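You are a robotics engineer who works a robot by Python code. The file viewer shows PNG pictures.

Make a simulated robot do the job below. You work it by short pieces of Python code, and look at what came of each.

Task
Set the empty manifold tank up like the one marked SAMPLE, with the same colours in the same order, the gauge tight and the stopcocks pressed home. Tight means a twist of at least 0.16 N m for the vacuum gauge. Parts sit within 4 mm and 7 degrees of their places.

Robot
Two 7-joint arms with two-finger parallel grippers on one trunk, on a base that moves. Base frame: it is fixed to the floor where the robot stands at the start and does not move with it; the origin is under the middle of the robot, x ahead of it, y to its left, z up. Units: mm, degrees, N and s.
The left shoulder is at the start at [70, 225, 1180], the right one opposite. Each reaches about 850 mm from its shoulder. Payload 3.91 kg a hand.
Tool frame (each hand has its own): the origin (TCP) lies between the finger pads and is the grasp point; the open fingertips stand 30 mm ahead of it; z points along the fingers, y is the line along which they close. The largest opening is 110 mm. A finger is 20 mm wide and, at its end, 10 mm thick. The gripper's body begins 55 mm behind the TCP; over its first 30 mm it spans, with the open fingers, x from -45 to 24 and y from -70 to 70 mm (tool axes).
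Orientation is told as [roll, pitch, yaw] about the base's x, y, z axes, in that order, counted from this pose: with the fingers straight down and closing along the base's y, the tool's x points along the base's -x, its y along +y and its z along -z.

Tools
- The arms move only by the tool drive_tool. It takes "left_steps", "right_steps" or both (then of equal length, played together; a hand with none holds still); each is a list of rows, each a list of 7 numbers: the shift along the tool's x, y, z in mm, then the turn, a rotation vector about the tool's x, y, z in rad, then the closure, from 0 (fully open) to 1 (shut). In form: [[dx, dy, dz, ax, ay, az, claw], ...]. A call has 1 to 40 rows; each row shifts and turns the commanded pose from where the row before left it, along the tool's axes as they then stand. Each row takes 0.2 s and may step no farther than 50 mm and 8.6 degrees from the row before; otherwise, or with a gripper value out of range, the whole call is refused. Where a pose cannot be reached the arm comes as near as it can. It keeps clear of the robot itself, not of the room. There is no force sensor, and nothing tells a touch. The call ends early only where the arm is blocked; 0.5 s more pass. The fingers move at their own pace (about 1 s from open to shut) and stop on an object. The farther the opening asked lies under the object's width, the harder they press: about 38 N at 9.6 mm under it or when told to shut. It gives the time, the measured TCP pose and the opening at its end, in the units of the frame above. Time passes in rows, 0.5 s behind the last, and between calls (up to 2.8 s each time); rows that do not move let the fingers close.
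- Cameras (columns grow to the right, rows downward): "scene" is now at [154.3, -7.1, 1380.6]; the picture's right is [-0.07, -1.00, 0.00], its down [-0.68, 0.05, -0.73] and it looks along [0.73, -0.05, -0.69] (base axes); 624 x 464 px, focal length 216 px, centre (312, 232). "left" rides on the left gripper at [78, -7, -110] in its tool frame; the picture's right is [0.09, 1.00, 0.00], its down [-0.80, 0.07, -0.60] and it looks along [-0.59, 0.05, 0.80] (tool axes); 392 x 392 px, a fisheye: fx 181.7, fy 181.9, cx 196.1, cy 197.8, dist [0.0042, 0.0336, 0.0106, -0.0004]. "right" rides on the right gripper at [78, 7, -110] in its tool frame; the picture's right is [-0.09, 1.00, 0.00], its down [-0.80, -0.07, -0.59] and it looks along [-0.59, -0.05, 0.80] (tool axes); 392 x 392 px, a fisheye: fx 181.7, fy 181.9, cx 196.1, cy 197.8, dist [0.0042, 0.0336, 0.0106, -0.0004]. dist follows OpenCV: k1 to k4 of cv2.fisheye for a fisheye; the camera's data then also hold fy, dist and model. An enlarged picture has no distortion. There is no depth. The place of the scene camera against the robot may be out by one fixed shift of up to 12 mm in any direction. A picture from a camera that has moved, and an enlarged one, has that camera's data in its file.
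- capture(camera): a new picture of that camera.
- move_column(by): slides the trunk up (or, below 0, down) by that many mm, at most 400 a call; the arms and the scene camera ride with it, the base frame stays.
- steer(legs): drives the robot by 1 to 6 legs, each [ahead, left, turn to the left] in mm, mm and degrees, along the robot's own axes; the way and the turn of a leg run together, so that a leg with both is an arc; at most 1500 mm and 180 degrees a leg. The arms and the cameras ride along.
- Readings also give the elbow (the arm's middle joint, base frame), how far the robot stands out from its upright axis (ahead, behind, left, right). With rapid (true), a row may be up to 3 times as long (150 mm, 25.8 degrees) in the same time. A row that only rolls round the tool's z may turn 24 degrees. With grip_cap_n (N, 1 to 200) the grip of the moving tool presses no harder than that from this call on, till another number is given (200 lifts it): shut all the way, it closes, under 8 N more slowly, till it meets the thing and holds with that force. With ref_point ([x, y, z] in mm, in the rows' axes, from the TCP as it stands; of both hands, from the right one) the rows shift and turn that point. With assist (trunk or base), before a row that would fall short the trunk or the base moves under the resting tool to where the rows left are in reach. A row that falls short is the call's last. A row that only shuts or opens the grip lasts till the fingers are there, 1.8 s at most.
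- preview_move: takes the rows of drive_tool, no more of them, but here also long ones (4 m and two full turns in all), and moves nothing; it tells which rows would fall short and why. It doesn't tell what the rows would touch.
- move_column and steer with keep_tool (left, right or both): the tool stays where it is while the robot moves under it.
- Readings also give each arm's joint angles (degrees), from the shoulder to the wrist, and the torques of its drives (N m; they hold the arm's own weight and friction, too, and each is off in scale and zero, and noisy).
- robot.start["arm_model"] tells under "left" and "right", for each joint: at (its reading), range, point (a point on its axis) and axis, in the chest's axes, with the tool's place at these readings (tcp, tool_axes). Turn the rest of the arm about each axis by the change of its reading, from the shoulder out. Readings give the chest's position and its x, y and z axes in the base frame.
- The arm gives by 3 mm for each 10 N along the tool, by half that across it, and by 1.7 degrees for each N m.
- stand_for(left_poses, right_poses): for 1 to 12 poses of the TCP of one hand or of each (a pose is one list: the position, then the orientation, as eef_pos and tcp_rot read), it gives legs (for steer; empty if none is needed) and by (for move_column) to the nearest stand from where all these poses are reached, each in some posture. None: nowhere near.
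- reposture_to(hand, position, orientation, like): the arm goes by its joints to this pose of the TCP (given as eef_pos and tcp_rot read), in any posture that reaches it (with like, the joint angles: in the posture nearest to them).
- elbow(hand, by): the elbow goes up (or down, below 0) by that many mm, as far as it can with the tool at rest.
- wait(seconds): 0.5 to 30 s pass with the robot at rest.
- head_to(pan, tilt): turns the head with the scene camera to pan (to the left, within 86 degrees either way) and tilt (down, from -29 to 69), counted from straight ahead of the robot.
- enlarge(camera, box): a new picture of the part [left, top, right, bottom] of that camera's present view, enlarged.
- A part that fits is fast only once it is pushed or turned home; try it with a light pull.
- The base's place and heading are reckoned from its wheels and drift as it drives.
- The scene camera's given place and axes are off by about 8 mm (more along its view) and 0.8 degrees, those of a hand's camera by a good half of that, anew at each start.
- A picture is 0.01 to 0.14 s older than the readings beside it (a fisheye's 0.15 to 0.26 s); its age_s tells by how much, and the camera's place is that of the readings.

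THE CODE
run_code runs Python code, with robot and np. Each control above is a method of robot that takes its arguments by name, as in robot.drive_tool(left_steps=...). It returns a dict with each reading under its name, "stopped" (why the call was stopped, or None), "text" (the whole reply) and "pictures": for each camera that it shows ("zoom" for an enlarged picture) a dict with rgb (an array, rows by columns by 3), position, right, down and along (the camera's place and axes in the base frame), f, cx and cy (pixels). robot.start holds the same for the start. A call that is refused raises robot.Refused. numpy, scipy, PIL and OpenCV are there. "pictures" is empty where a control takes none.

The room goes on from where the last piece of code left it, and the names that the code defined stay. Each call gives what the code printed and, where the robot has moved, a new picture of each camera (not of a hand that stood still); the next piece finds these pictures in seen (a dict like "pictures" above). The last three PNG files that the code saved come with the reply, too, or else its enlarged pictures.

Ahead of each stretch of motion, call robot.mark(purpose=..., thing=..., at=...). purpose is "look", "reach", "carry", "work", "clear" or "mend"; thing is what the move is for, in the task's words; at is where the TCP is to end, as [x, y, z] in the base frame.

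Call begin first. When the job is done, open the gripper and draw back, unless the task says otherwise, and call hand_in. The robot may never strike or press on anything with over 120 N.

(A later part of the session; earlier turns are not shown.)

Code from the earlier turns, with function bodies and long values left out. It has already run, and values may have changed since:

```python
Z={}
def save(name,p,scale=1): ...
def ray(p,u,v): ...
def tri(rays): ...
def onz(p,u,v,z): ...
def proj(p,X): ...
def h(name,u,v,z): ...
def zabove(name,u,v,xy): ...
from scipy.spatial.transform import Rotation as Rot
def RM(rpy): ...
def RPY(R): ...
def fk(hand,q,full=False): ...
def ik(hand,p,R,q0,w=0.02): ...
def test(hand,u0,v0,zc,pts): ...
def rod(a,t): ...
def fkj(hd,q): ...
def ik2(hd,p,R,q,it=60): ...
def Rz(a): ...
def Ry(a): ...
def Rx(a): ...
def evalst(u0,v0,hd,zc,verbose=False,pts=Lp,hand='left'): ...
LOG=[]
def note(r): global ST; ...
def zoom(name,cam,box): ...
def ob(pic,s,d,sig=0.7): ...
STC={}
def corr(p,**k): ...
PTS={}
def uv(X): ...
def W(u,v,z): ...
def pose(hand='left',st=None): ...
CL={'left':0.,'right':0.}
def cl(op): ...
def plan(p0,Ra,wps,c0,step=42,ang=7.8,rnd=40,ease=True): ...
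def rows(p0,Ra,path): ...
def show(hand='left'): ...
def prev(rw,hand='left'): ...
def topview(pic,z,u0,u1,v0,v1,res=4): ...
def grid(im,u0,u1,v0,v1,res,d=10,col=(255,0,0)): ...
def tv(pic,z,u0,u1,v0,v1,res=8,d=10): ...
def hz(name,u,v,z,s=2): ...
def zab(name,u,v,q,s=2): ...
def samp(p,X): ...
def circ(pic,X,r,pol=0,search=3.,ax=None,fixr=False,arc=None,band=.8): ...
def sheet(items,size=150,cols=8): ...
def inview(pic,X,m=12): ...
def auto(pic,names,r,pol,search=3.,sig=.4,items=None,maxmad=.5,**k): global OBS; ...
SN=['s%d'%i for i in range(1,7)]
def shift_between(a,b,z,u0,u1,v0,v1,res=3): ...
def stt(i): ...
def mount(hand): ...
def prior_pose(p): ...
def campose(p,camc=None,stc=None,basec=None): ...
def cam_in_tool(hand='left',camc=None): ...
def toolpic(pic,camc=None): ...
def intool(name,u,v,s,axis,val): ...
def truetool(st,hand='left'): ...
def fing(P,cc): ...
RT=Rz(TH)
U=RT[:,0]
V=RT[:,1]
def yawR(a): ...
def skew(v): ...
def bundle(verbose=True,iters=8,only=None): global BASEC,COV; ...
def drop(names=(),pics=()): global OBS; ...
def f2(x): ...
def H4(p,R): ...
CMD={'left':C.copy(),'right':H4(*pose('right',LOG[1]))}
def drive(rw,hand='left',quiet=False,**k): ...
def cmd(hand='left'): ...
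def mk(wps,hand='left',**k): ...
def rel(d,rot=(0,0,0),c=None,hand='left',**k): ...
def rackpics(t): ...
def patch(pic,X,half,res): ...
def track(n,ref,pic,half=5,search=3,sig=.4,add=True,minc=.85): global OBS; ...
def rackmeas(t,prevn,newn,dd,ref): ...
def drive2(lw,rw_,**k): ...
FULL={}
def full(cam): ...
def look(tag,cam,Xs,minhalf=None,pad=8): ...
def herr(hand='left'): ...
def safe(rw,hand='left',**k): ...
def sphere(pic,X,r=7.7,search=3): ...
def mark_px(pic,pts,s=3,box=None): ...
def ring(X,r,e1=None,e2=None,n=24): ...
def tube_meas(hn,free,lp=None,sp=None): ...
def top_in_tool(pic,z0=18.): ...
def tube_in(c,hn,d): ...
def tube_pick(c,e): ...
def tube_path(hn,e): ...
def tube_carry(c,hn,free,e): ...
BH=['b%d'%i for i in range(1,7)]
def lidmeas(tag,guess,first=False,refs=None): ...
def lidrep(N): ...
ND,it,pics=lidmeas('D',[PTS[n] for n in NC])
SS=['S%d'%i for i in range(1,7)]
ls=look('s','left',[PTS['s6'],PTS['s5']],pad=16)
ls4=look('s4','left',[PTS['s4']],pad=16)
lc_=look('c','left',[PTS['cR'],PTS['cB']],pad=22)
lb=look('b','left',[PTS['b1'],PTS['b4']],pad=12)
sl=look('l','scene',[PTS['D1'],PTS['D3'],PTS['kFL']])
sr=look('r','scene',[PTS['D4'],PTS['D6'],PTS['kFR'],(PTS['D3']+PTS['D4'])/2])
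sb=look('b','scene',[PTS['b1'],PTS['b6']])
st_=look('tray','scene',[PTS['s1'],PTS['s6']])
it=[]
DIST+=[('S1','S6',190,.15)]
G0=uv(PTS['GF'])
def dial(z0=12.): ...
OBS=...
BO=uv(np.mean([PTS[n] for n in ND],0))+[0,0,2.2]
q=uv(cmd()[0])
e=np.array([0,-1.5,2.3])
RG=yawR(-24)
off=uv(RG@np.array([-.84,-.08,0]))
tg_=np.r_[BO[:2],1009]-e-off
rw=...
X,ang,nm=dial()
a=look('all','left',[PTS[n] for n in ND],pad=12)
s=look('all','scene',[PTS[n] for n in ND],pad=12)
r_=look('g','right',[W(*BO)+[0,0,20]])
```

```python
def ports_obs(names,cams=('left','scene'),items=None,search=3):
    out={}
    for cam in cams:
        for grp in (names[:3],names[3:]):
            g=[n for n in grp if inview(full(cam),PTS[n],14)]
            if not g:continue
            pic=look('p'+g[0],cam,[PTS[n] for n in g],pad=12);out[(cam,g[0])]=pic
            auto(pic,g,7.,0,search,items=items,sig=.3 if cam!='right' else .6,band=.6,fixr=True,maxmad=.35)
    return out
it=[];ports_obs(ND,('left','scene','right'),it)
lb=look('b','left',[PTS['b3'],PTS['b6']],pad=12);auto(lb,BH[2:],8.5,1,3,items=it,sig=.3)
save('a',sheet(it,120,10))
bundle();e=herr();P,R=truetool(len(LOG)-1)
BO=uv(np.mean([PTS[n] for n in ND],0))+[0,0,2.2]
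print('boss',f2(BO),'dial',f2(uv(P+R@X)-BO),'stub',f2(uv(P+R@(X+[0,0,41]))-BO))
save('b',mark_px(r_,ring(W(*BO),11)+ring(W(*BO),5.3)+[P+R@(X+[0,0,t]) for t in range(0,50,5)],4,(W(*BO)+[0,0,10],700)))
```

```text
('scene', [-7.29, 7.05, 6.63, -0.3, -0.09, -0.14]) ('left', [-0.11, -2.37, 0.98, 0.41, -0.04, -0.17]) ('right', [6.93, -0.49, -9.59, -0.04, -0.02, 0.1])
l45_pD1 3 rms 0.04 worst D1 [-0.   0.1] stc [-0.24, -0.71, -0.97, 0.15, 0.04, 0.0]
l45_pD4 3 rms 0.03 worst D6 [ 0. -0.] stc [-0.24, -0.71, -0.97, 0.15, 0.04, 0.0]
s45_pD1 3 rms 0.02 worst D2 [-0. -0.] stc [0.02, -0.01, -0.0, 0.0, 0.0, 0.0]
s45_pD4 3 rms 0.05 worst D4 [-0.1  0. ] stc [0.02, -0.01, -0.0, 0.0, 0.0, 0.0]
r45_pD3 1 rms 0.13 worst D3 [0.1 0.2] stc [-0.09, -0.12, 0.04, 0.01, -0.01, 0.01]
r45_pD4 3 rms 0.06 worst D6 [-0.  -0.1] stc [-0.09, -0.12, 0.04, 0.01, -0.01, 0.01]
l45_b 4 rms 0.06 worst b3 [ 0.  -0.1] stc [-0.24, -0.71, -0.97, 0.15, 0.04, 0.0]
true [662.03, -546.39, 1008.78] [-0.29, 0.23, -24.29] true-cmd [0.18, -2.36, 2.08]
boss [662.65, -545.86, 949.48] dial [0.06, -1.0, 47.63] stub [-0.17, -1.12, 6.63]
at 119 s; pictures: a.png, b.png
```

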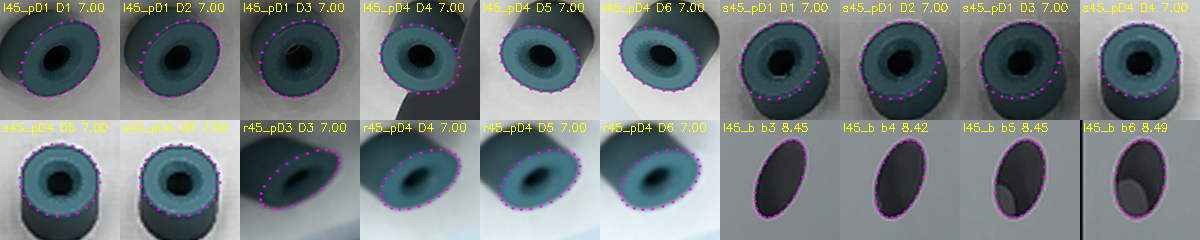

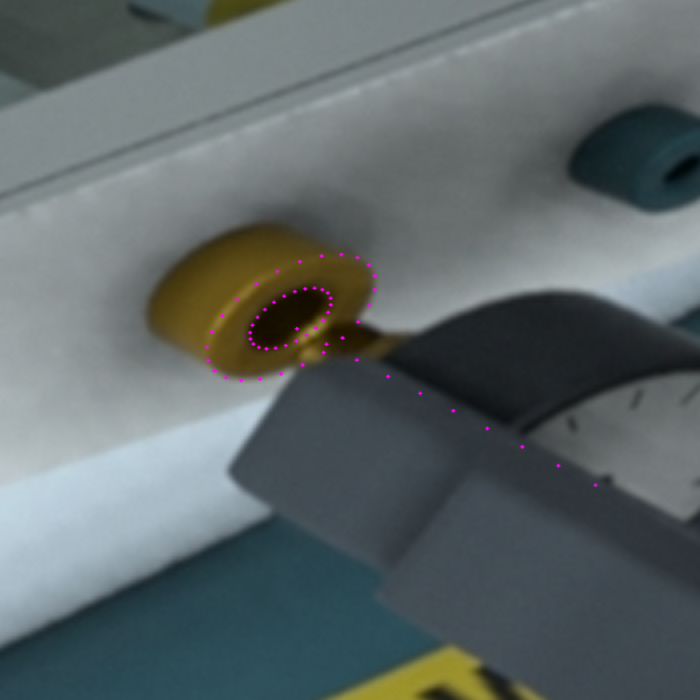

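```python
def gstate(vis=True):
    X,ang,nm=dial();ports_obs(ND,('left','scene'),search=2.5);bundle(verbose=False,iters=4);e=herr();P,R=truetool(len(LOG)-1)
    BO=uv(np.mean([PTS[n] for n in ND],0))+[0,0,2.2]
    wa=np.degrees(np.arctan2(*uv(R@[np.cos(np.radians(ang)),np.sin(np.radians(ang)),0])[[1,0]]))
    print('dial in tool',f2(X),'needle in tool',round(ang,1),'in room',round(wa,1),'dial-boss',f2(uv(P+R@X)-BO));return X,ang
p,R=cmd()
r=drive(mk([(p+W(.1,1.1,-3),None,None),(p+W(.1,1.1,-12.5),None,None)],step=3.5,rnd=1))
X,ang=gstate()
r_=look('g','right',[W(*BO)+[0,0,20]]);save('c',Z[r_],2)
```

```text
left t 120.7 uvz [661.79, -546.18, 995.8] rpy [-0.2, 0.3, -23.8] open 39.1 q [93.0, 18.6, -108.8, 93.7, -71.7, 1.7, 163.2] tau [15.54, 0.54, 6.03, -1.86, -0.55, 0.15, -0.09] chest z 1342.0 stopped None
   read-cmd [-0.16, -3.26, 1.6] [-0.06, 0.36, 0.2]
true [662.1, -545.44, 995.74] [-0.23, 0.2, -23.9] true-cmd [0.15, -2.51, 1.54]
dial in tool [-0.68, -0.1, 11.51] needle in tool -134.6 in room -69.3 dial-boss [0.01, 0.04, 34.79]
at 121 s; pictures: scene, left, c.png
```

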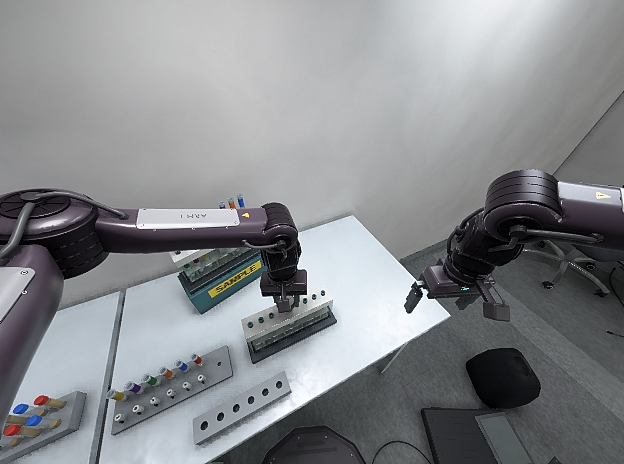

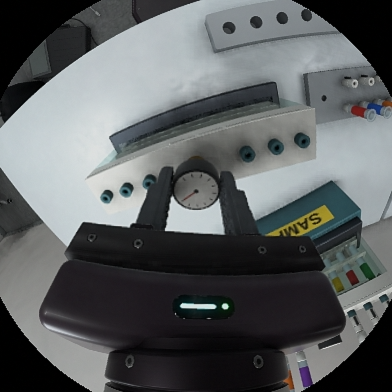

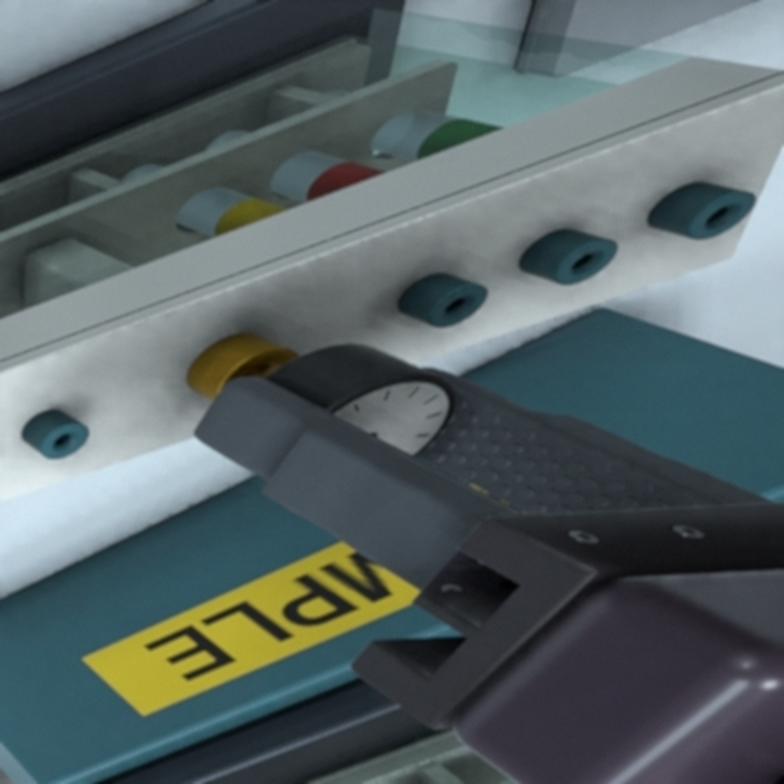

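```python
s1=look('smp','scene',[W(945,-412,1075)]);save('b',Z[s1],2)
A=hz('plinth',342,574,907.3);cen=(hz('plinth',1070,218,907.3)+hz('plinth',147,405,907.3))/2
G=zab('sample_top',598,604,cen);print('sample lid top',G,'boss top',zab('sample_top',598,563,G)[2]-G[2],'dial',zab('sample_top',595,437,G)[2]-G[2],'port',zab('sample_top',751,518,hz('sample_top',751,557,G[2]))[2]-G[2])
r=drive(rel((0,0,-4.5),step=2.3))
X,ang=gstate()
```

```text
sample lid top [ 947.7 -412.2 1047.5] boss top 10.195012016358078 dial 40.51230820336082 port 9.881096274442825
left t 121.3 uvz [661.79, -546.18, 995.7] rpy [-0.2, 0.3, -23.8] open 39.1 q [92.8, 18.4, -108.8, 93.2, -71.7, 1.7, 163.0] tau [12.02, -0.05, 4.03, -2.57, 0.08, -0.11, -0.12] chest z 1342.0 stopped None
   read-cmd [-0.16, -3.26, 6.0] [-0.06, 0.36, 0.2]
true [662.07, -545.42, 995.72] [-0.24, 0.15, -23.87] true-cmd [0.12, -2.49, 6.02]
dial in tool [-0.71, -0.11, 11.53] needle in tool -134.6 in room -69.3 dial-boss [0.05, 0.06, 34.77]
at 121 s; pictures: scene, b.png
```

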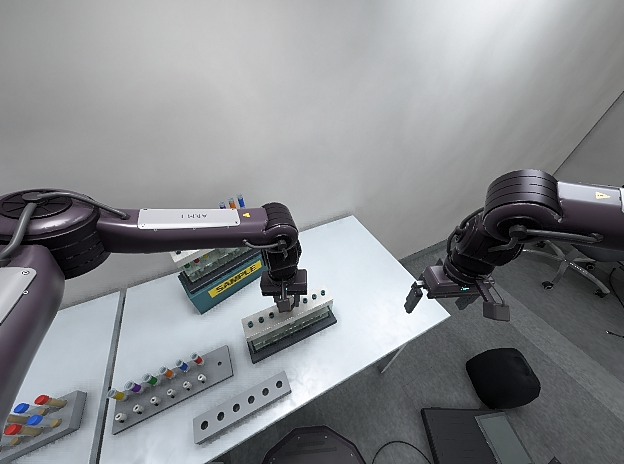

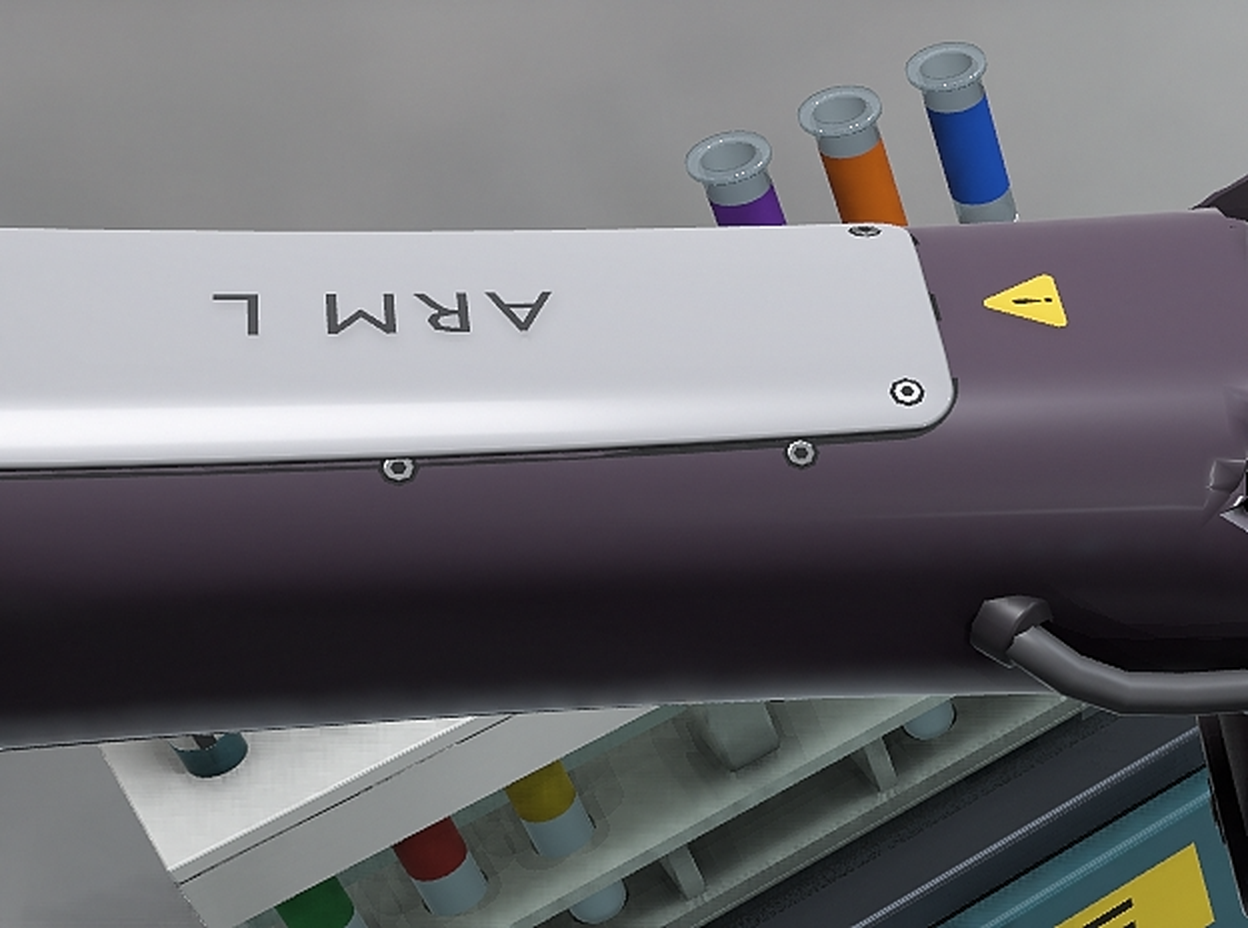

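```python
def roll(angs,ref,c=1.,dz=0.):
    rw=[[0,0,dz,0,0,float(np.radians(a)),c] for a in angs]
    r=note(robot.drive_tool(left_steps=rw,ref_point=[float(x) for x in ref]));CL['left']=c
    T=CMD['left']@H4(ref,np.eye(3))
    for q in rw:T=T@H4(q[:3],Rot.from_rotvec(q[3:6]).as_matrix())
    CMD['left']=T@H4(-np.array(ref),np.eye(3));show();print('   read-cmd',f2(uv(pose()[0]-cmd()[0])),f2(np.degrees(RT.T@Rot.from_matrix(pose()[1]@cmd()[1].T).as_rotvec())));return r
robot.mark(purpose='work',thing='vacuum gauge',at=W(BO[0],BO[1],991).tolist())
r=roll([8,16,20,20,16,10],[-.7,-.1,0])
X,ang=gstate()
```

```text
left t 122.9 uvz [664.17, -545.09, 995.0] rpy [-0.2, 0.3, -113.5] open 38.6 q [103.1, 13.6, -122.5, 95.2, -59.8, 10.1, 79.1] tau [13.54, 0.46, 3.99, -3.07, 0.31, -0.2, -0.11] chest z 1341.8 stopped None
   read-cmd [1.24, -2.39, 5.3] [0.36, 0.06, 0.5]
skip l48_pD1 D1 (np.float64(7.0), np.float64(0.61))
skip l48_pD1 D2 (np.float64(7.0), np.float64(0.71))
skip l48_pD1 D3 (np.float64(7.0), np.float64(0.37))
skip l48_pD4 D4 (np.float64(7.0), np.float64(0.48))
skip l48_pD4 D5 (np.float64(7.0), np.float64(0.43))
skip l48_pD4 D6 None
true [663.0, -545.33, 994.85] [-0.25, 0.19, -113.76] true-cmd [0.08, -2.63, 5.15]
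dial in tool [-0.69, -0.09, 11.1] needle in tool -134.7 in room -159.0 dial-boss [0.04, 0.02, 34.34]
at 123 s; pictures: scene, left, 360_zoom.png, 362_zoom.png, 363_zoom.png
```

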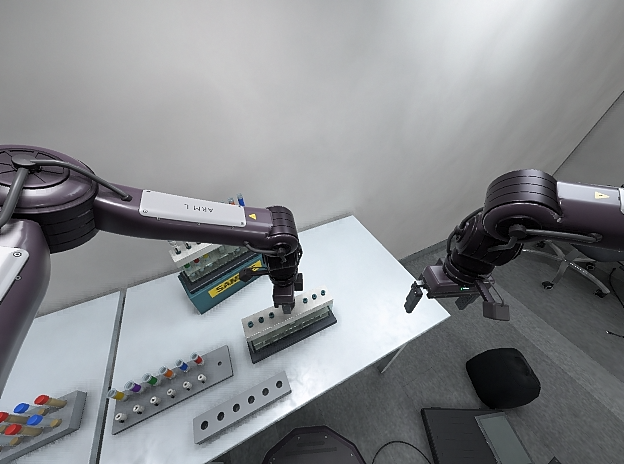

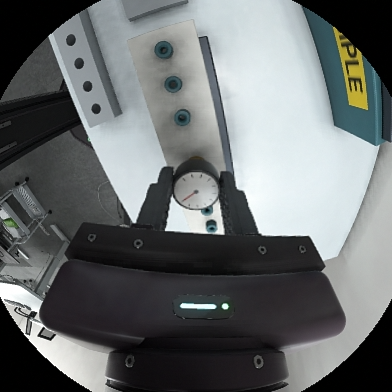

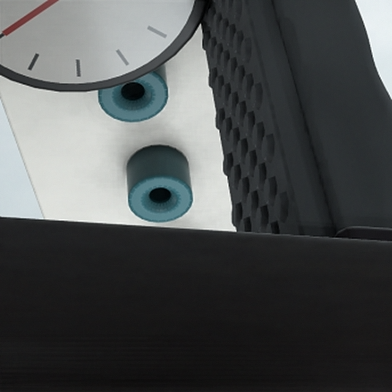

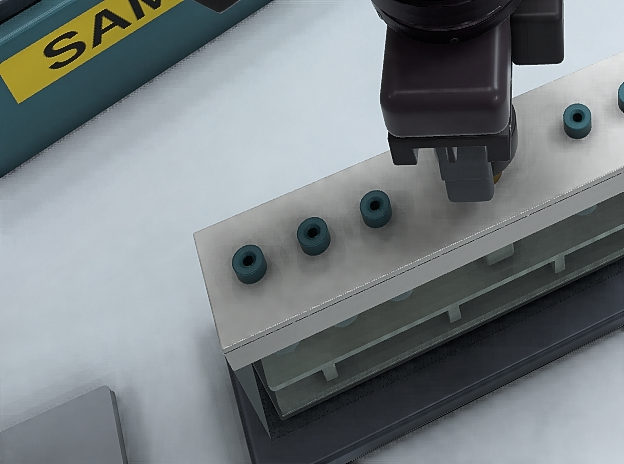

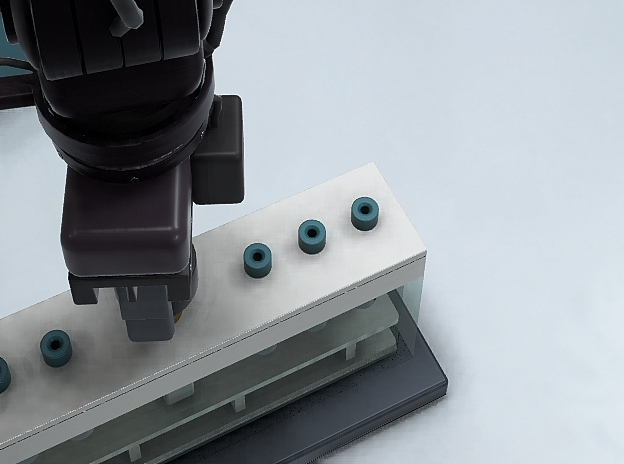

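```python
FULL.pop(('left',len(LOG)-1),None)
it=[];pp=ports_obs(ND,('left',),it,search=4);print(pp,[ (k,Z[k]['position'],Z[k]['age_s']) for k in pp.values()])
save('a',mark_px(pp[('left','D1')],sum([ring(PTS[n],7) for n in ND[:3]],[]),3))
if it:save('b',sheet(it))
```

```text
skip l48_pD1 D1 (np.float64(7.0), np.float64(0.45))
skip l48_pD1 D2 (np.float64(7.0), np.float64(0.43))
skip l48_pD4 D5 (np.float64(7.0), np.float64(0.47))
skip l48_pD4 D6 None
{('left', 'D1'): 'l48_pD1', ('left', 'D4'): 'l48_pD4'} [('l48_pD1', array([ 813.6, -179.5, 1105.2]), 0.22), ('l48_pD4', array([ 813.6, -179.5, 1105.2]), 0.22)]
at 123 s; pictures: a.png, b.png
```

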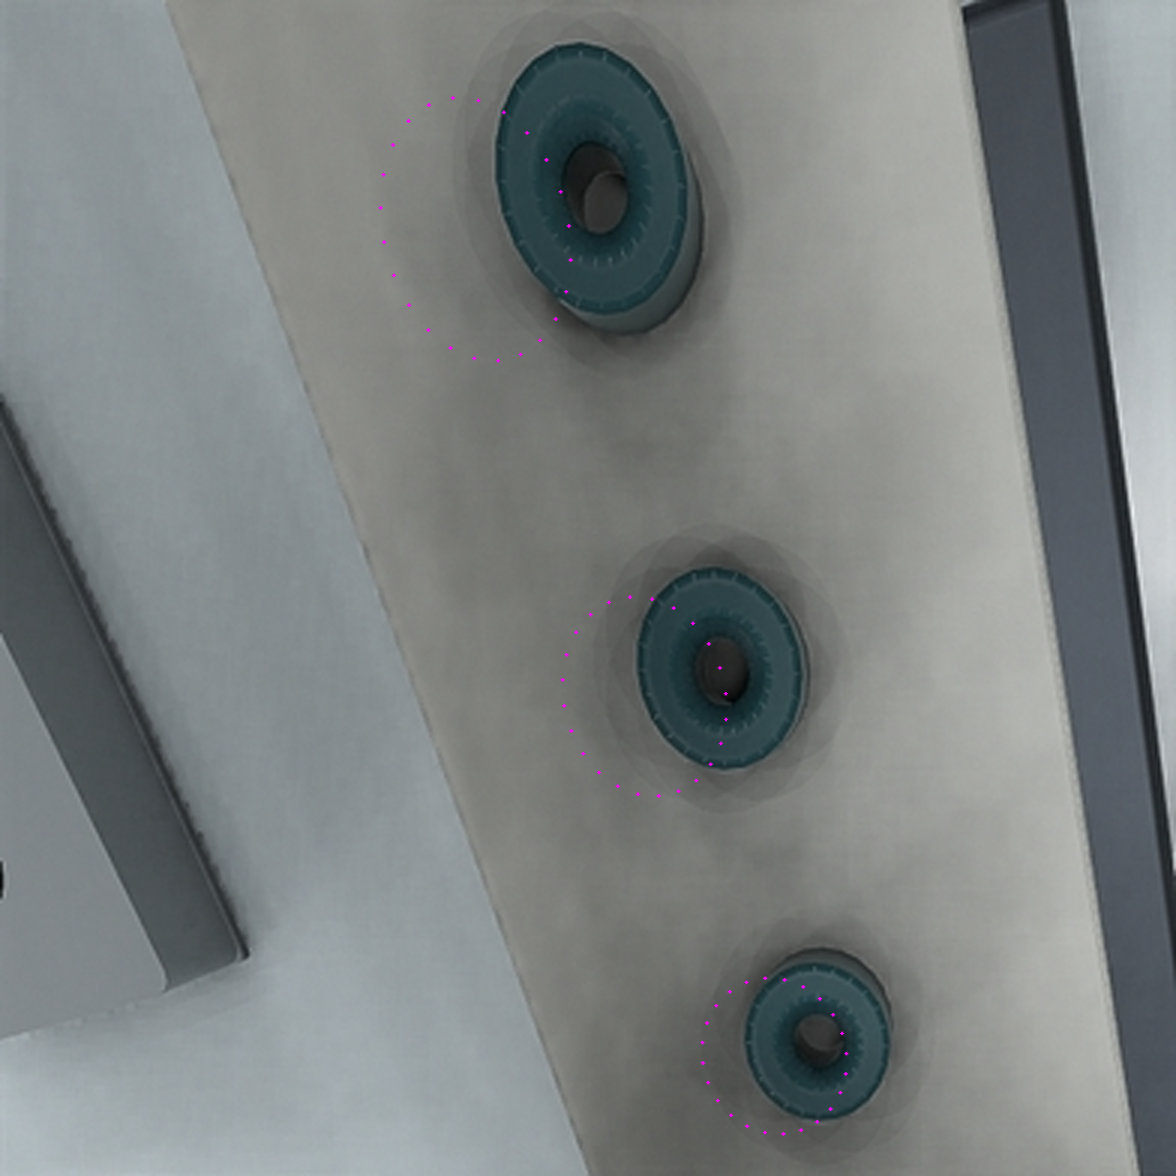

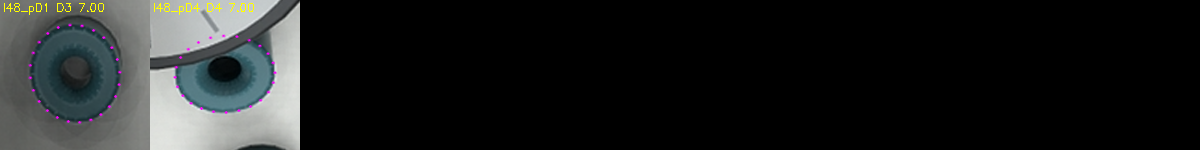

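```python
drop(pics=['l48_pD1','l48_pD4'])
def gstate():
    X,ang,nm=dial();k=len(LOG)-1;f_=toolpic(nm);P,R=pose()
    vis=[n for n in ND if (R.T@(PTS[n]-P))[0]>-25 or abs((R.T@(PTS[n]-P))[1])>70]
    for grp in (ND[:3],ND[3:]):
        g=[n for n in grp if n in vis and inview(full('left'),PTS[n],14) and proj(corr(full('left')),PTS[n])[1]<215]
        if g:auto(look('p'+g[0],'left',[PTS[n] for n in g],pad=12),g,7.,0,2.5,sig=.3,band=.6,fixr=True,maxmad=.25)
    ports_obs(ND,('scene',),search=2);bundle(verbose=False,iters=4);e=herr();P,R=truetool(k)
    print('stc',{c:f2(STC.get((c,k),np.zeros(6))) for c in('left','scene')})
    BO=uv(np.mean([PTS[n] for n in ND],0))+[0,0,2.2]
    wa=np.degrees(np.arctan2(*uv(R@[np.cos(np.radians(ang)),np.sin(np.radians(ang)),0])[[1,0]]))
    print('dial in tool',f2(X),'needle in tool',round(ang,1),'in room',round(wa,1),'dial-boss',f2(uv(P+R@X)-BO));save('a',Z[nm],1);return X,ang
r=roll([10,20,22,22,22,22,22,22,22,22,18,10,0],[-.7,-.1,0])
X,ang=gstate()
```

```text
left t 125.6 uvz [662.32, -547.8, 994.0] rpy [-0.1, 0.0, 12.2] open 38.6 q [110.3, 9.4, -131.6, 97.7, -49.7, 14.9, -149.4] tau [12.89, 1.22, 2.52, -3.18, -0.23, 0.05, -0.12] chest z 1338.2 stopped None
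   read-cmd [0.48, -4.45, 4.3] [-0.1, -0.02, 0.2]
skip l49_pD1 D1 (np.float64(7.0), np.float64(0.42))
skip l49_pD1 D2 (np.float64(7.0), np.float64(0.6))
skip l49_pD1 D3 (np.float64(7.0), np.float64(0.65))
skip l49_pD4 D4 (np.float64(7.0), np.float64(0.52))
skip l49_pD4 D5 (np.float64(7.0), np.float64(0.57))
skip l49_pD4 D6 (np.float64(7.0), np.float64(0.29))
skip s49_pD4 D4 (np.float64(7.0), np.float64(0.36))
true [661.79, -546.78, 994.2] [-0.17, 0.06, 12.12] true-cmd [-0.05, -3.43, 4.5]
stc {'left': [0.0, 0.0, 0.0, 0.0, 0.0, 0.0], 'scene': [0.09, -0.07, -0.11, 0.01, 0.01, -0.01]}
dial in tool [-0.77, -0.09, 11.14] needle in tool -134.7 in room -33.1 dial-boss [-0.0, -0.85, 33.64]
at 126 s; pictures: scene, left, a.png
```

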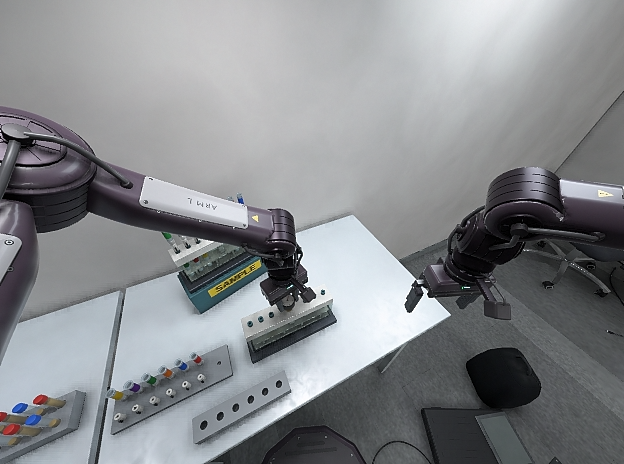

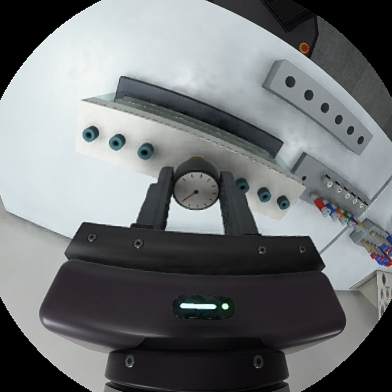

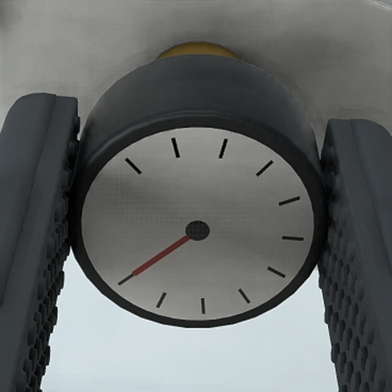

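```python
k=len(LOG)-1
a=look('all','left',[PTS[n] for n in ND],pad=14);s=look('all','scene',[PTS[n] for n in ND],pad=12)
print(Z[a]['age_s'],Z[s]['age_s'],ST['text'])
save('a',mark_px(a,sum([ring(PTS[n],7,n=12) for n in ND],[]),3));save('b',mark_px(s,sum([ring(PTS[n],7,n=12) for n in ND],[]),2))
```

```text
0.2 0.043 time: 125.6
left_eef_pos: [819.3, -259.8, 994.0]
left_tcp_rot: [-0.1, 0.0, 34.2]
left_opening: 38.6
left_joint angles: [110.3, 9.4, -131.6, 97.7, -49.7, 14.9, -149.4]
left_joint torques: [12.89, 1.22, 2.52, -3.18, -0.23, 0.05, -0.12]
left_elbow: [713.7, -41.1, 1428.9]
right_eef_pos: [731.7, -595.2, 1102.3]
right_tcp_rot: [0.0, 0.1, -0.2]
right_opening: 110.2
right_joint angles: [135.0, 66.7, -135.3, 127.8, -77.8, 11.0, 145.6]
right_joint torques: [9.36, -6.81, 6.8, -2.37, -0.05, -0.04, -0.15]
right_elbow: [529.9, -800.0, 1419.9]
left joints allow a turn about the tool's z of: [30.0, -330.0]
trunk travel left (down, up): [-835.0, 105.0]
robot x, y, heading: [358.2, -303.4, -0.3]
stands out: [511.0, 265.0, 325.0, 574.0]
chest position: [362.2, -304.1, 1338.2]
chest axes: [[1.0, -0.001, -0.0033], [0.001, 1.0, 0.0018], [0.0033, -0.0018, 1.0]]
head pan, tilt: [-4.1, 43.1]
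at 126 s; pictures: a.png, b.png
```

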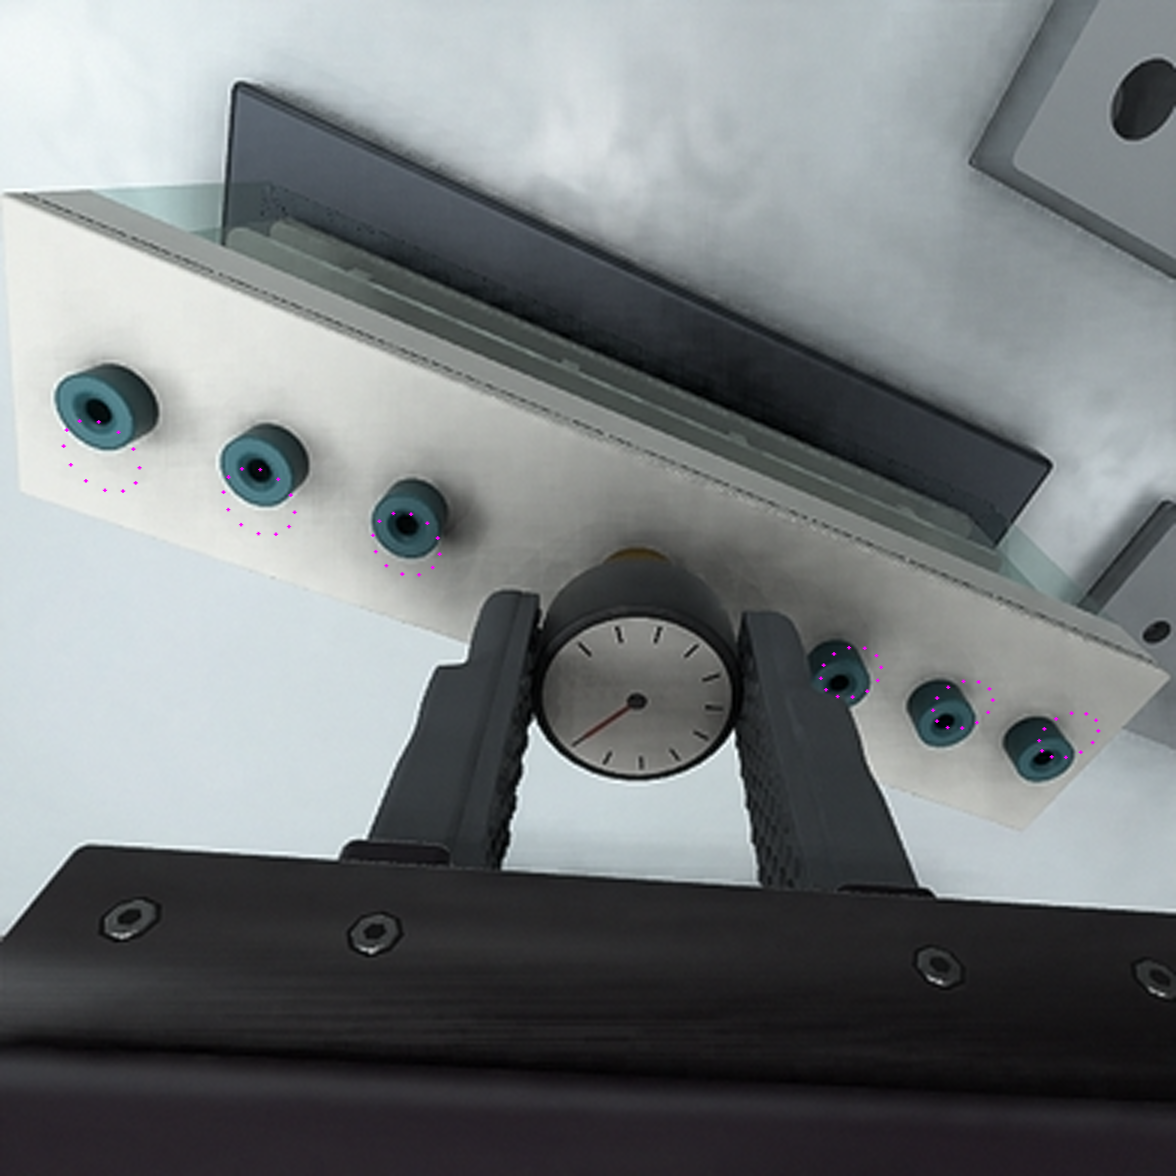

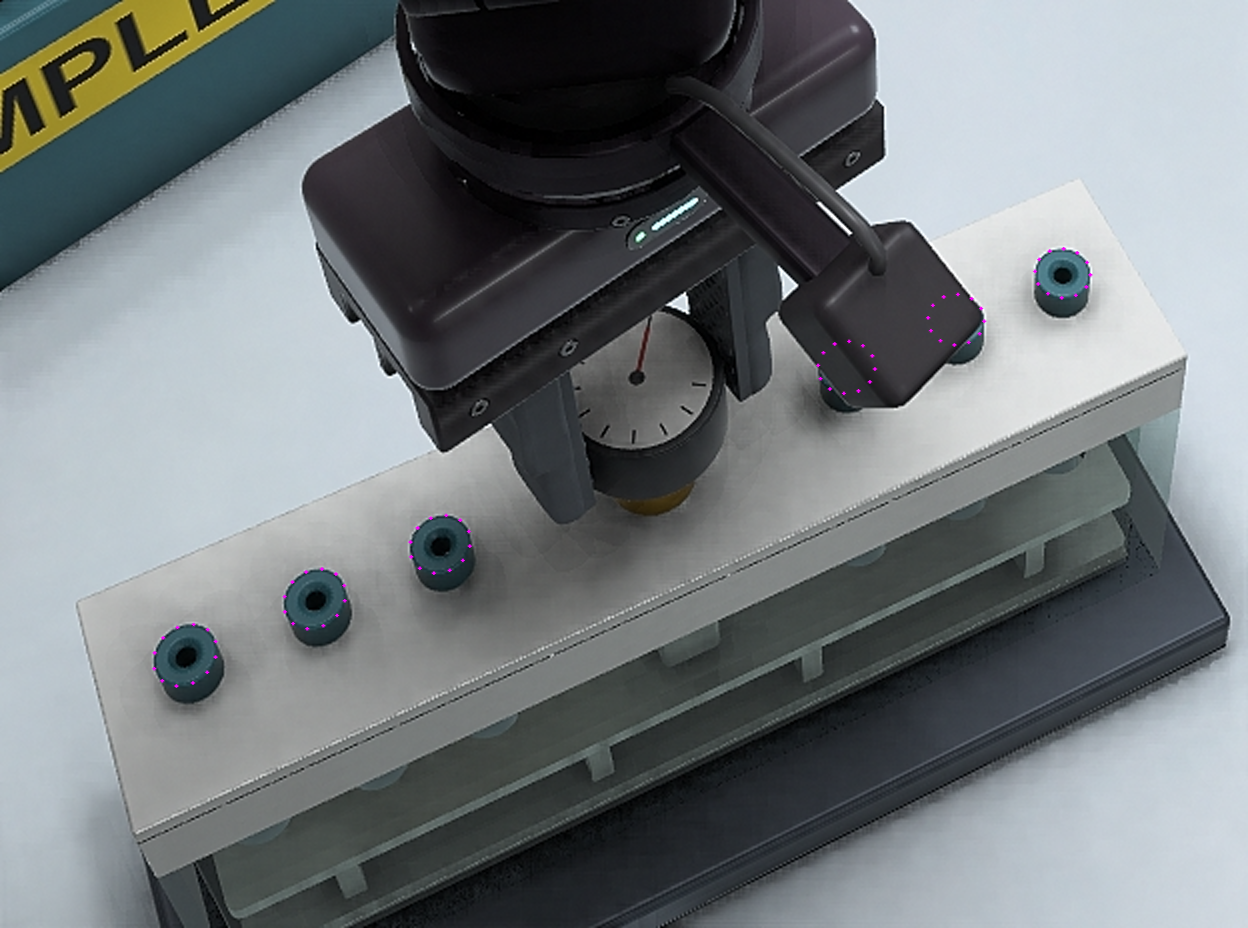

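```python
def settle():
    r=note(robot.wait(seconds=.5));return r
def regrip(back,cap=16,up=0.):
    drive([[0,0,-up,0,0,0,cl(48)]],quiet=True)
    n=int(np.ceil(back/23.5));T0=cmd()
    r=note(robot.drive_tool(left_steps=[[0,0,0,0,0,float(-np.radians(back/n)),cl(48)]]*n,ref_point=[-.75,-.1,0]))
    ref=np.array([-.75,-.1,0]);CMD['left']=CMD['left']@H4(ref,Rot.from_rotvec([0,0,-np.radians(back)]).as_matrix())@H4(-ref,np.eye(3))
    drive([[0,0,0,0,0,0,cl(48)],[0,0,0,0,0,0,1.]],grip_cap_n=cap)
settle();X,ang=gstate()
regrip(320,up=2.)
X,ang=gstate()
```

```text
skip s50_pD4 D4 (np.float64(7.0), np.float64(0.63))
true [661.89, -545.99, 993.81] [-0.19, 0.07, 12.03] true-cmd [0.05, -2.64, 4.11]
stc {'left': [0.76, 0.05, 0.51, 0.0, -0.02, 0.03], 'scene': [0.09, -0.06, -0.09, 0.0, 0.01, -0.0]}
dial in tool [-0.78, -0.09, 11.14] needle in tool -134.8 in room -33.2 dial-boss [0.08, 0.01, 33.31]
left t 131.9 uvz [662.75, -545.92, 993.8] rpy [-0.2, 0.1, -27.6] open 39.0 q [92.3, 18.8, -108.1, 93.6, -72.2, 1.0, 159.0] tau [14.89, 1.01, 5.18, -1.98, -0.84, -0.24, -0.05] chest z 1339.0 stopped None
   read-cmd [0.77, -3.07, 2.1] [-0.13, 0.18, 0.4]
true [661.44, -545.16, 993.09] [-0.22, 0.0, -27.82] true-cmd [-0.55, -2.31, 1.39]
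stc {'left': [-0.38, -0.84, -0.37, 0.05, -0.04, 0.11], 'scene': [0.1, -0.04, -0.01, 0.0, 0.02, 0.01]}
dial in tool [-1.63, -0.03, 10.54] needle in tool -174.6 in room -33.2 dial-boss [0.18, -0.05, 33.15]
at 132 s; pictures: scene, left, a.png
```

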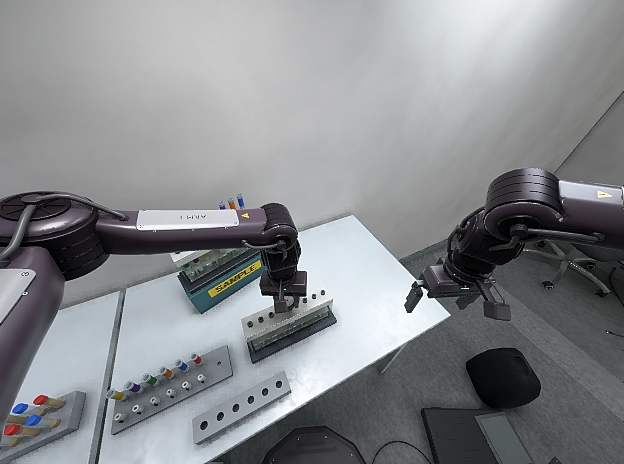

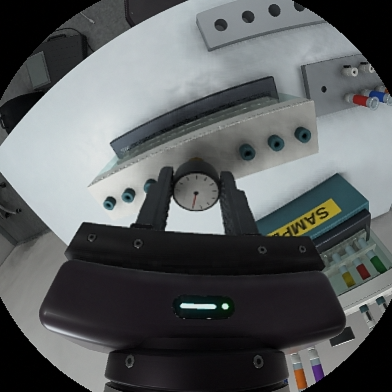

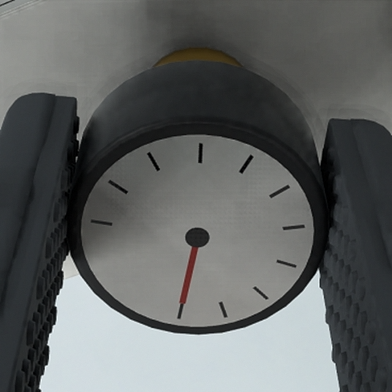

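```python
def roll(angs,ref,c=1.,dz=0.):
    tot=sum(abs(a) for a in angs)
    rw=[[0,0,float(dz*abs(a)/tot),0,0,float(np.radians(a)),c] for a in angs]
    pr=robot.preview_move(left_steps=rw)
    if 'every row' not in pr['text']:print('NOT RUN',pr['text']);return None
    r=note(robot.drive_tool(left_steps=rw,ref_point=[float(x) for x in ref]));CL['left']=c
    T=CMD['left']@H4(ref,np.eye(3))
    for q in rw:T=T@H4(q[:3],Rot.from_rotvec(q[3:6]).as_matrix())
    CMD['left']=T@H4(-np.array(ref),np.eye(3));show();print('   read-cmd',f2(uv(pose()[0]-cmd()[0])),f2(np.degrees(RT.T@Rot.from_matrix(pose()[1]@cmd()[1].T).as_rotvec())));return r
drive([[0,0,2.,0,0,0,1.]],quiet=True)
r=roll([20.]*16,[X[0],X[1],0])
settle();show();X,ang=gstate()
```

```text
left t 136.2 uvz [661.2, -544.97, 990.7] rpy [-0.2, 0.2, 12.1] open 39.0 q [110.5, 8.8, -132.7, 97.7, -48.2, 15.2, -149.0] tau [15.63, 2.21, 1.92, -4.32, -1.6, -0.03, -0.13] chest z 1339.7 stopped None
   read-cmd [-0.61, -1.02, 1.0] [-0.24, 0.15, 0.1]
left t 136.7 uvz [661.07, -545.03, 990.7] rpy [-0.2, 0.2, 12.1] open 39.0 q [110.5, 8.8, -132.8, 97.8, -48.2, 15.1, -149.0] tau [15.51, 2.7, 2.3, -4.22, -1.51, -0.12, -0.11] chest z 1339.7 stopped None
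skip l56_pD1 D3 (np.float64(7.0), np.float64(0.25))
true [661.32, -545.99, 991.64] [-0.15, 0.21, 11.85] true-cmd [-0.49, -2.04, 1.94]
stc {'left': [-0.89, 0.51, -1.14, -0.03, 0.0, 0.01], 'scene': [0.08, -0.01, 0.0, -0.0, 0.01, 0.01]}
dial in tool [-1.37, -0.08, 10.09] needle in tool -175.0 in room 6.8 dial-boss [-0.01, 0.04, 32.17]
at 137 s; pictures: scene, left, a.png
```

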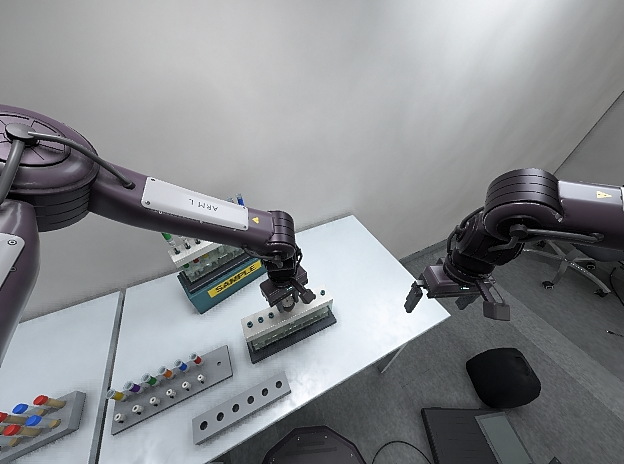

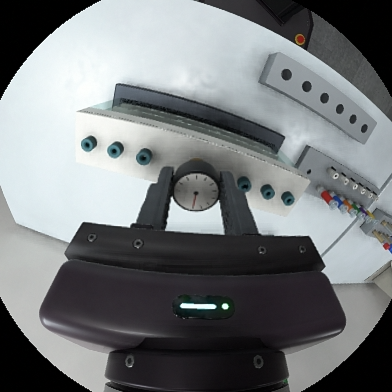

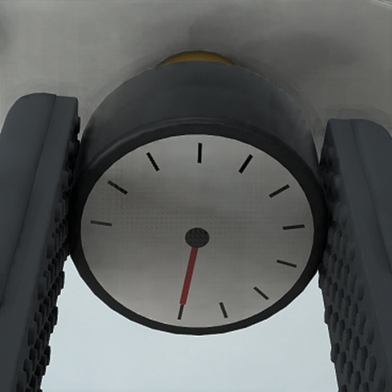

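```python
p=corr('sample_top');Gs=W(*G)
def zfit(pic,X,r,arc,zs):
    p=corr(pic);an=np.radians(arc);v=p['position']-X;a0=np.arctan2(v@V,v@U);D=np.cos(an+a0)[:,None]*U+np.sin(an+a0)[:,None]*V;sc=[]
    for z in zs:
        Q=np.r_[X[:2],z]+r*D;a,_=samp(p,Q+[0,0,.3]);b,_=samp(p,Q-[0,0,.3]);sc.append(np.linalg.norm(a-b,axis=1).mean())
    sc=np.array(sc);pk=[i for i in range(1,len(sc)-1) if sc[i]>sc[i-1] and sc[i]>=sc[i+1] and sc[i]>.25*sc.max()]
    return [(round(zs[i],1),round(sc[i])) for i in pk]
c=circ('sample_top',Gs+[0,0,40.5],17.5,-1,3,fixr=True);print(uv(c['X']),c['mad'])
Xd=c['X'];print('dial z',Xd[2])
print('boss front edges',zfit('sample_top',Xd,11,np.arange(-50,51,5.),np.arange(Xd[2]-48,Xd[2]-25,.1)))
save('a',mark_px('sample_top',ring(Xd,17.5)+ring(Xd-[0,0,30.3],11)+ring(Xd-[0,0,42.5],11),5,(Xd-[0,0,20],700)))
```

```text
[ 947.1 -412.3 1088. ] 0.22563711192140298
dial z 1087.9863519912415
boss front edges [(np.float64(1042.8), 32), (np.float64(1045.6), 58), (np.float64(1056.8), 33), (np.float64(1057.7), 105), (np.float64(1058.9), 33)]
at 137 s; pictures: a.png
```

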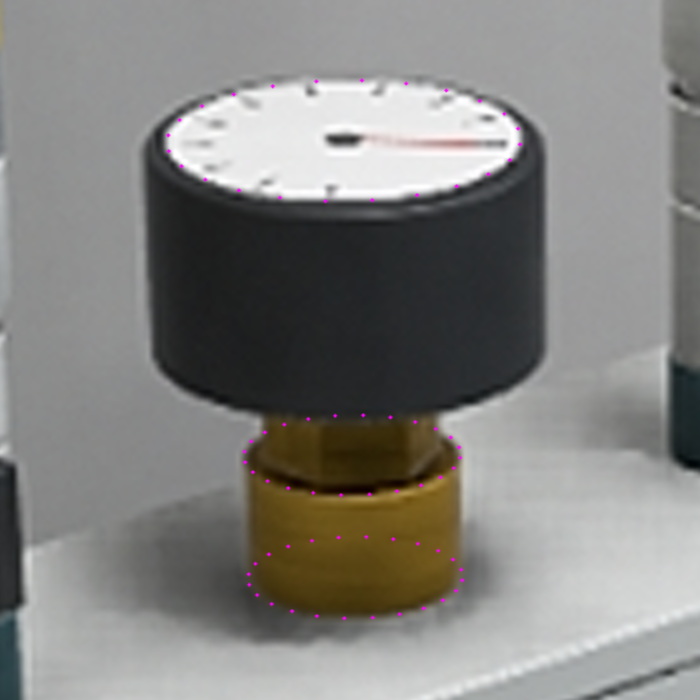

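```python
regrip(320,cap=12,up=0.)
X,ang=gstate()
drive([[0,0,1.8,0,0,0,1.]],quiet=True)
r=roll([20.]*15,[X[0],X[1],0])
settle();show();X,ang=gstate()
```

```text
left t 142.3 uvz [661.77, -546.5, 990.5] rpy [0.2, -0.0, -27.7] open 39.2 q [93.3, 18.3, -109.3, 93.9, -71.6, 1.6, 159.6] tau [15.47, 1.87, 5.86, -2.78, -0.88, -0.09, -0.18] chest z 1339.0 stopped None
   read-cmd [-0.18, -3.04, 0.8] [0.18, -0.09, 0.3]
true [660.87, -544.88, 991.17] [0.14, 0.02, -27.98] true-cmd [-1.07, -1.42, 1.47]
stc {'left': [0.06, -0.22, -0.84, 0.03, 0.02, 0.04], 'scene': [0.08, -0.0, 0.01, -0.0, 0.02, 0.01]}
dial in tool [-2.3, -0.01, 9.91] needle in tool 145.3 in room 6.7 dial-boss [0.2, -0.07, 31.93]
left t 146.2 uvz [660.55, -548.16, 990.8] rpy [0.1, 0.2, 32.1] open 39.2 q [108.4, 10.0, -129.9, 96.9, -51.6, 13.9, -130.7] tau [15.9, 2.53, 3.7, -3.19, -0.67, 0.19, -0.09] chest z 1338.6 stopped None
   read-cmd [-1.46, -2.41, 2.9] [-0.02, 0.22, 0.1]
left t 146.7 uvz [660.65, -548.2, 990.9] rpy [0.2, 0.3, 32.1] open 39.2 q [108.4, 10.0, -129.9, 96.8, -51.6, 14.1, -130.8] tau [15.43, 2.2, 3.9, -4.24, -0.92, -0.02, -0.09] chest z 1338.6 stopped None
true [661.04, -546.88, 989.79] [0.17, 0.3, 31.91] true-cmd [-0.98, -1.13, 1.89]
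stc {'left': [0.01, 0.19, 0.98, -0.03, 0.01, 0.02], 'scene': [0.12, 0.11, 0.05, -0.01, 0.02, 0.01]}
dial in tool [-2.21, -0.05, 9.59] needle in tool 145.0 in room 66.9 dial-boss [0.21, 0.16, 30.84]
at 147 s; pictures: scene, left, a.png
```

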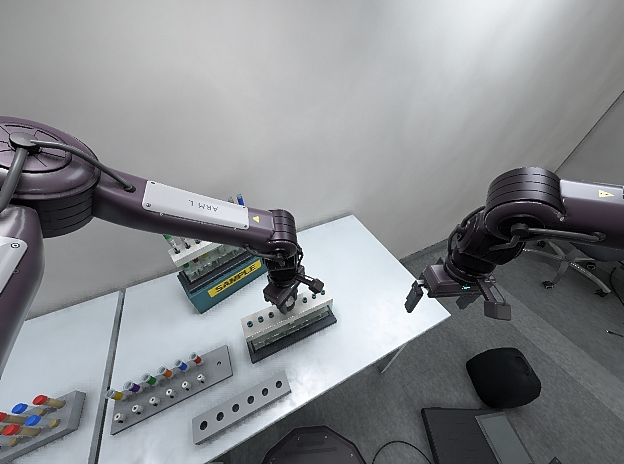

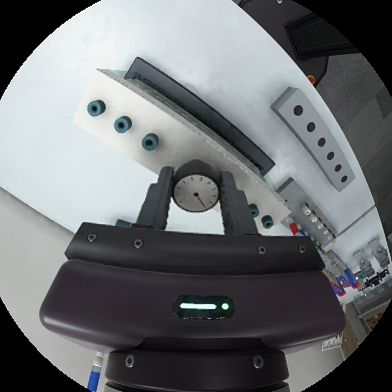

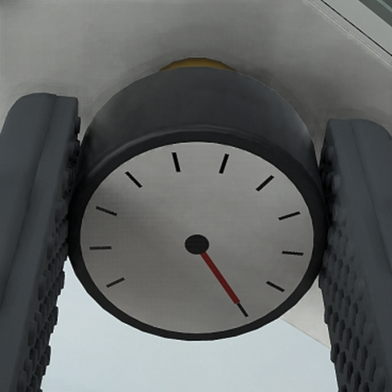

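```python
def regrip(back,ref,cap=16,up=0.,shift=(0,0)):
    drive([[0,0,-up,0,0,0,cl(48)]],quiet=True)
    n=int(np.ceil(back/23.5));ref=np.array(ref,float)
    r=note(robot.drive_tool(left_steps=[[0,0,0,0,0,float(-np.radians(back/n)),cl(48)]]*n,ref_point=ref.tolist()))
    CMD['left']=CMD['left']@H4(ref,Rot.from_rotvec([0,0,-np.radians(back)]).as_matrix())@H4(-ref,np.eye(3))
    drive([[float(shift[0]),float(shift[1]),0,0,0,0,cl(48)],[0,0,0,0,0,0,1.]],grip_cap_n=cap)
regrip(300,[X[0],X[1],0],cap=12,up=.5,shift=(X[0]*.8,0))
X,ang=gstate()
drive([[0,0,1.2,0,0,0,1.]],quiet=True)
r=roll([18.]*5,[X[0],X[1],0])
settle();show();X,ang=gstate()
print([ (i,s['left_joint torques'][6]) for i,s in enumerate(LOG) if i>44])
```

```text
left t 152.1 uvz [664.59, -546.99, 990.6] rpy [-0.1, 0.2, -28.1] open 38.9 q [89.3, 18.7, -105.5, 91.8, -74.3, -1.2, 157.1] tau [15.35, 0.06, 5.75, -1.89, -0.18, 0.04, -0.06] chest z 1343.0 stopped None
   read-cmd [1.04, -2.62, 2.2] [0.01, 0.22, -0.1]
true [663.17, -546.07, 989.91] [-0.05, 0.05, -28.09] true-cmd [-0.38, -1.7, 1.51]
stc {'left': [0.3, -0.7, -0.02, 0.0, -0.0, -0.09], 'scene': [0.05, -0.0, 0.05, 0.0, 0.01, 0.01]}
dial in tool [0.39, -0.05, 9.84] needle in tool 85.2 in room 66.7 dial-boss [0.11, -0.01, 30.67]
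left t 153.9 uvz [664.59, -546.99, 990.2] rpy [-0.1, 0.1, -117.8] open 38.9 q [99.8, 15.0, -119.0, 94.5, -62.9, 7.3, 73.1] tau [14.02, 0.77, 5.26, -1.63, -0.21, 0.34, -0.03] chest z 1341.7 stopped None
   read-cmd [1.54, -2.4, 3.0] [0.14, 0.04, 0.2]
left t 154.4 uvz [664.49, -546.95, 990.2] rpy [-0.1, 0.1, -117.7] open 38.9 q [99.8, 15.0, -119.0, 94.6, -63.0, 7.2, 73.3] tau [13.35, 1.18, 5.05, -1.73, -0.27, 0.4, -0.02] chest z 1341.6 stopped None
true [662.56, -546.41, 989.32] [-0.11, 0.08, -117.85] true-cmd [-0.49, -1.82, 2.12]
stc {'left': [-0.3, -0.46, 0.18, 0.0, -0.02, 0.02], 'scene': [0.07, -0.02, 0.01, 0.0, 0.01, -0.0]}
dial in tool [0.42, -0.06, 9.78] needle in tool 85.3 in room -23.2 dial-boss [0.0, -0.06, 30.11]
[(45, -0.12), (46, -0.09), (47, -0.12), (48, -0.11), (49, -0.12), (50, -0.15), (51, -0.05), (52, -0.13), (53, -0.05), (54, -0.09), (55, -0.13), (56, -0.11), (57, -0.02), (58, -0.17), (59, -0.18), (60, -0.15), (61, -0.09), (62, -0.09), (63, -0.06), (64, -0.07), (65, -0.06), (66, -0.08), (67, -0.03), (68, -0.02)]
at 154 s; pictures: scene, left, a.png
```

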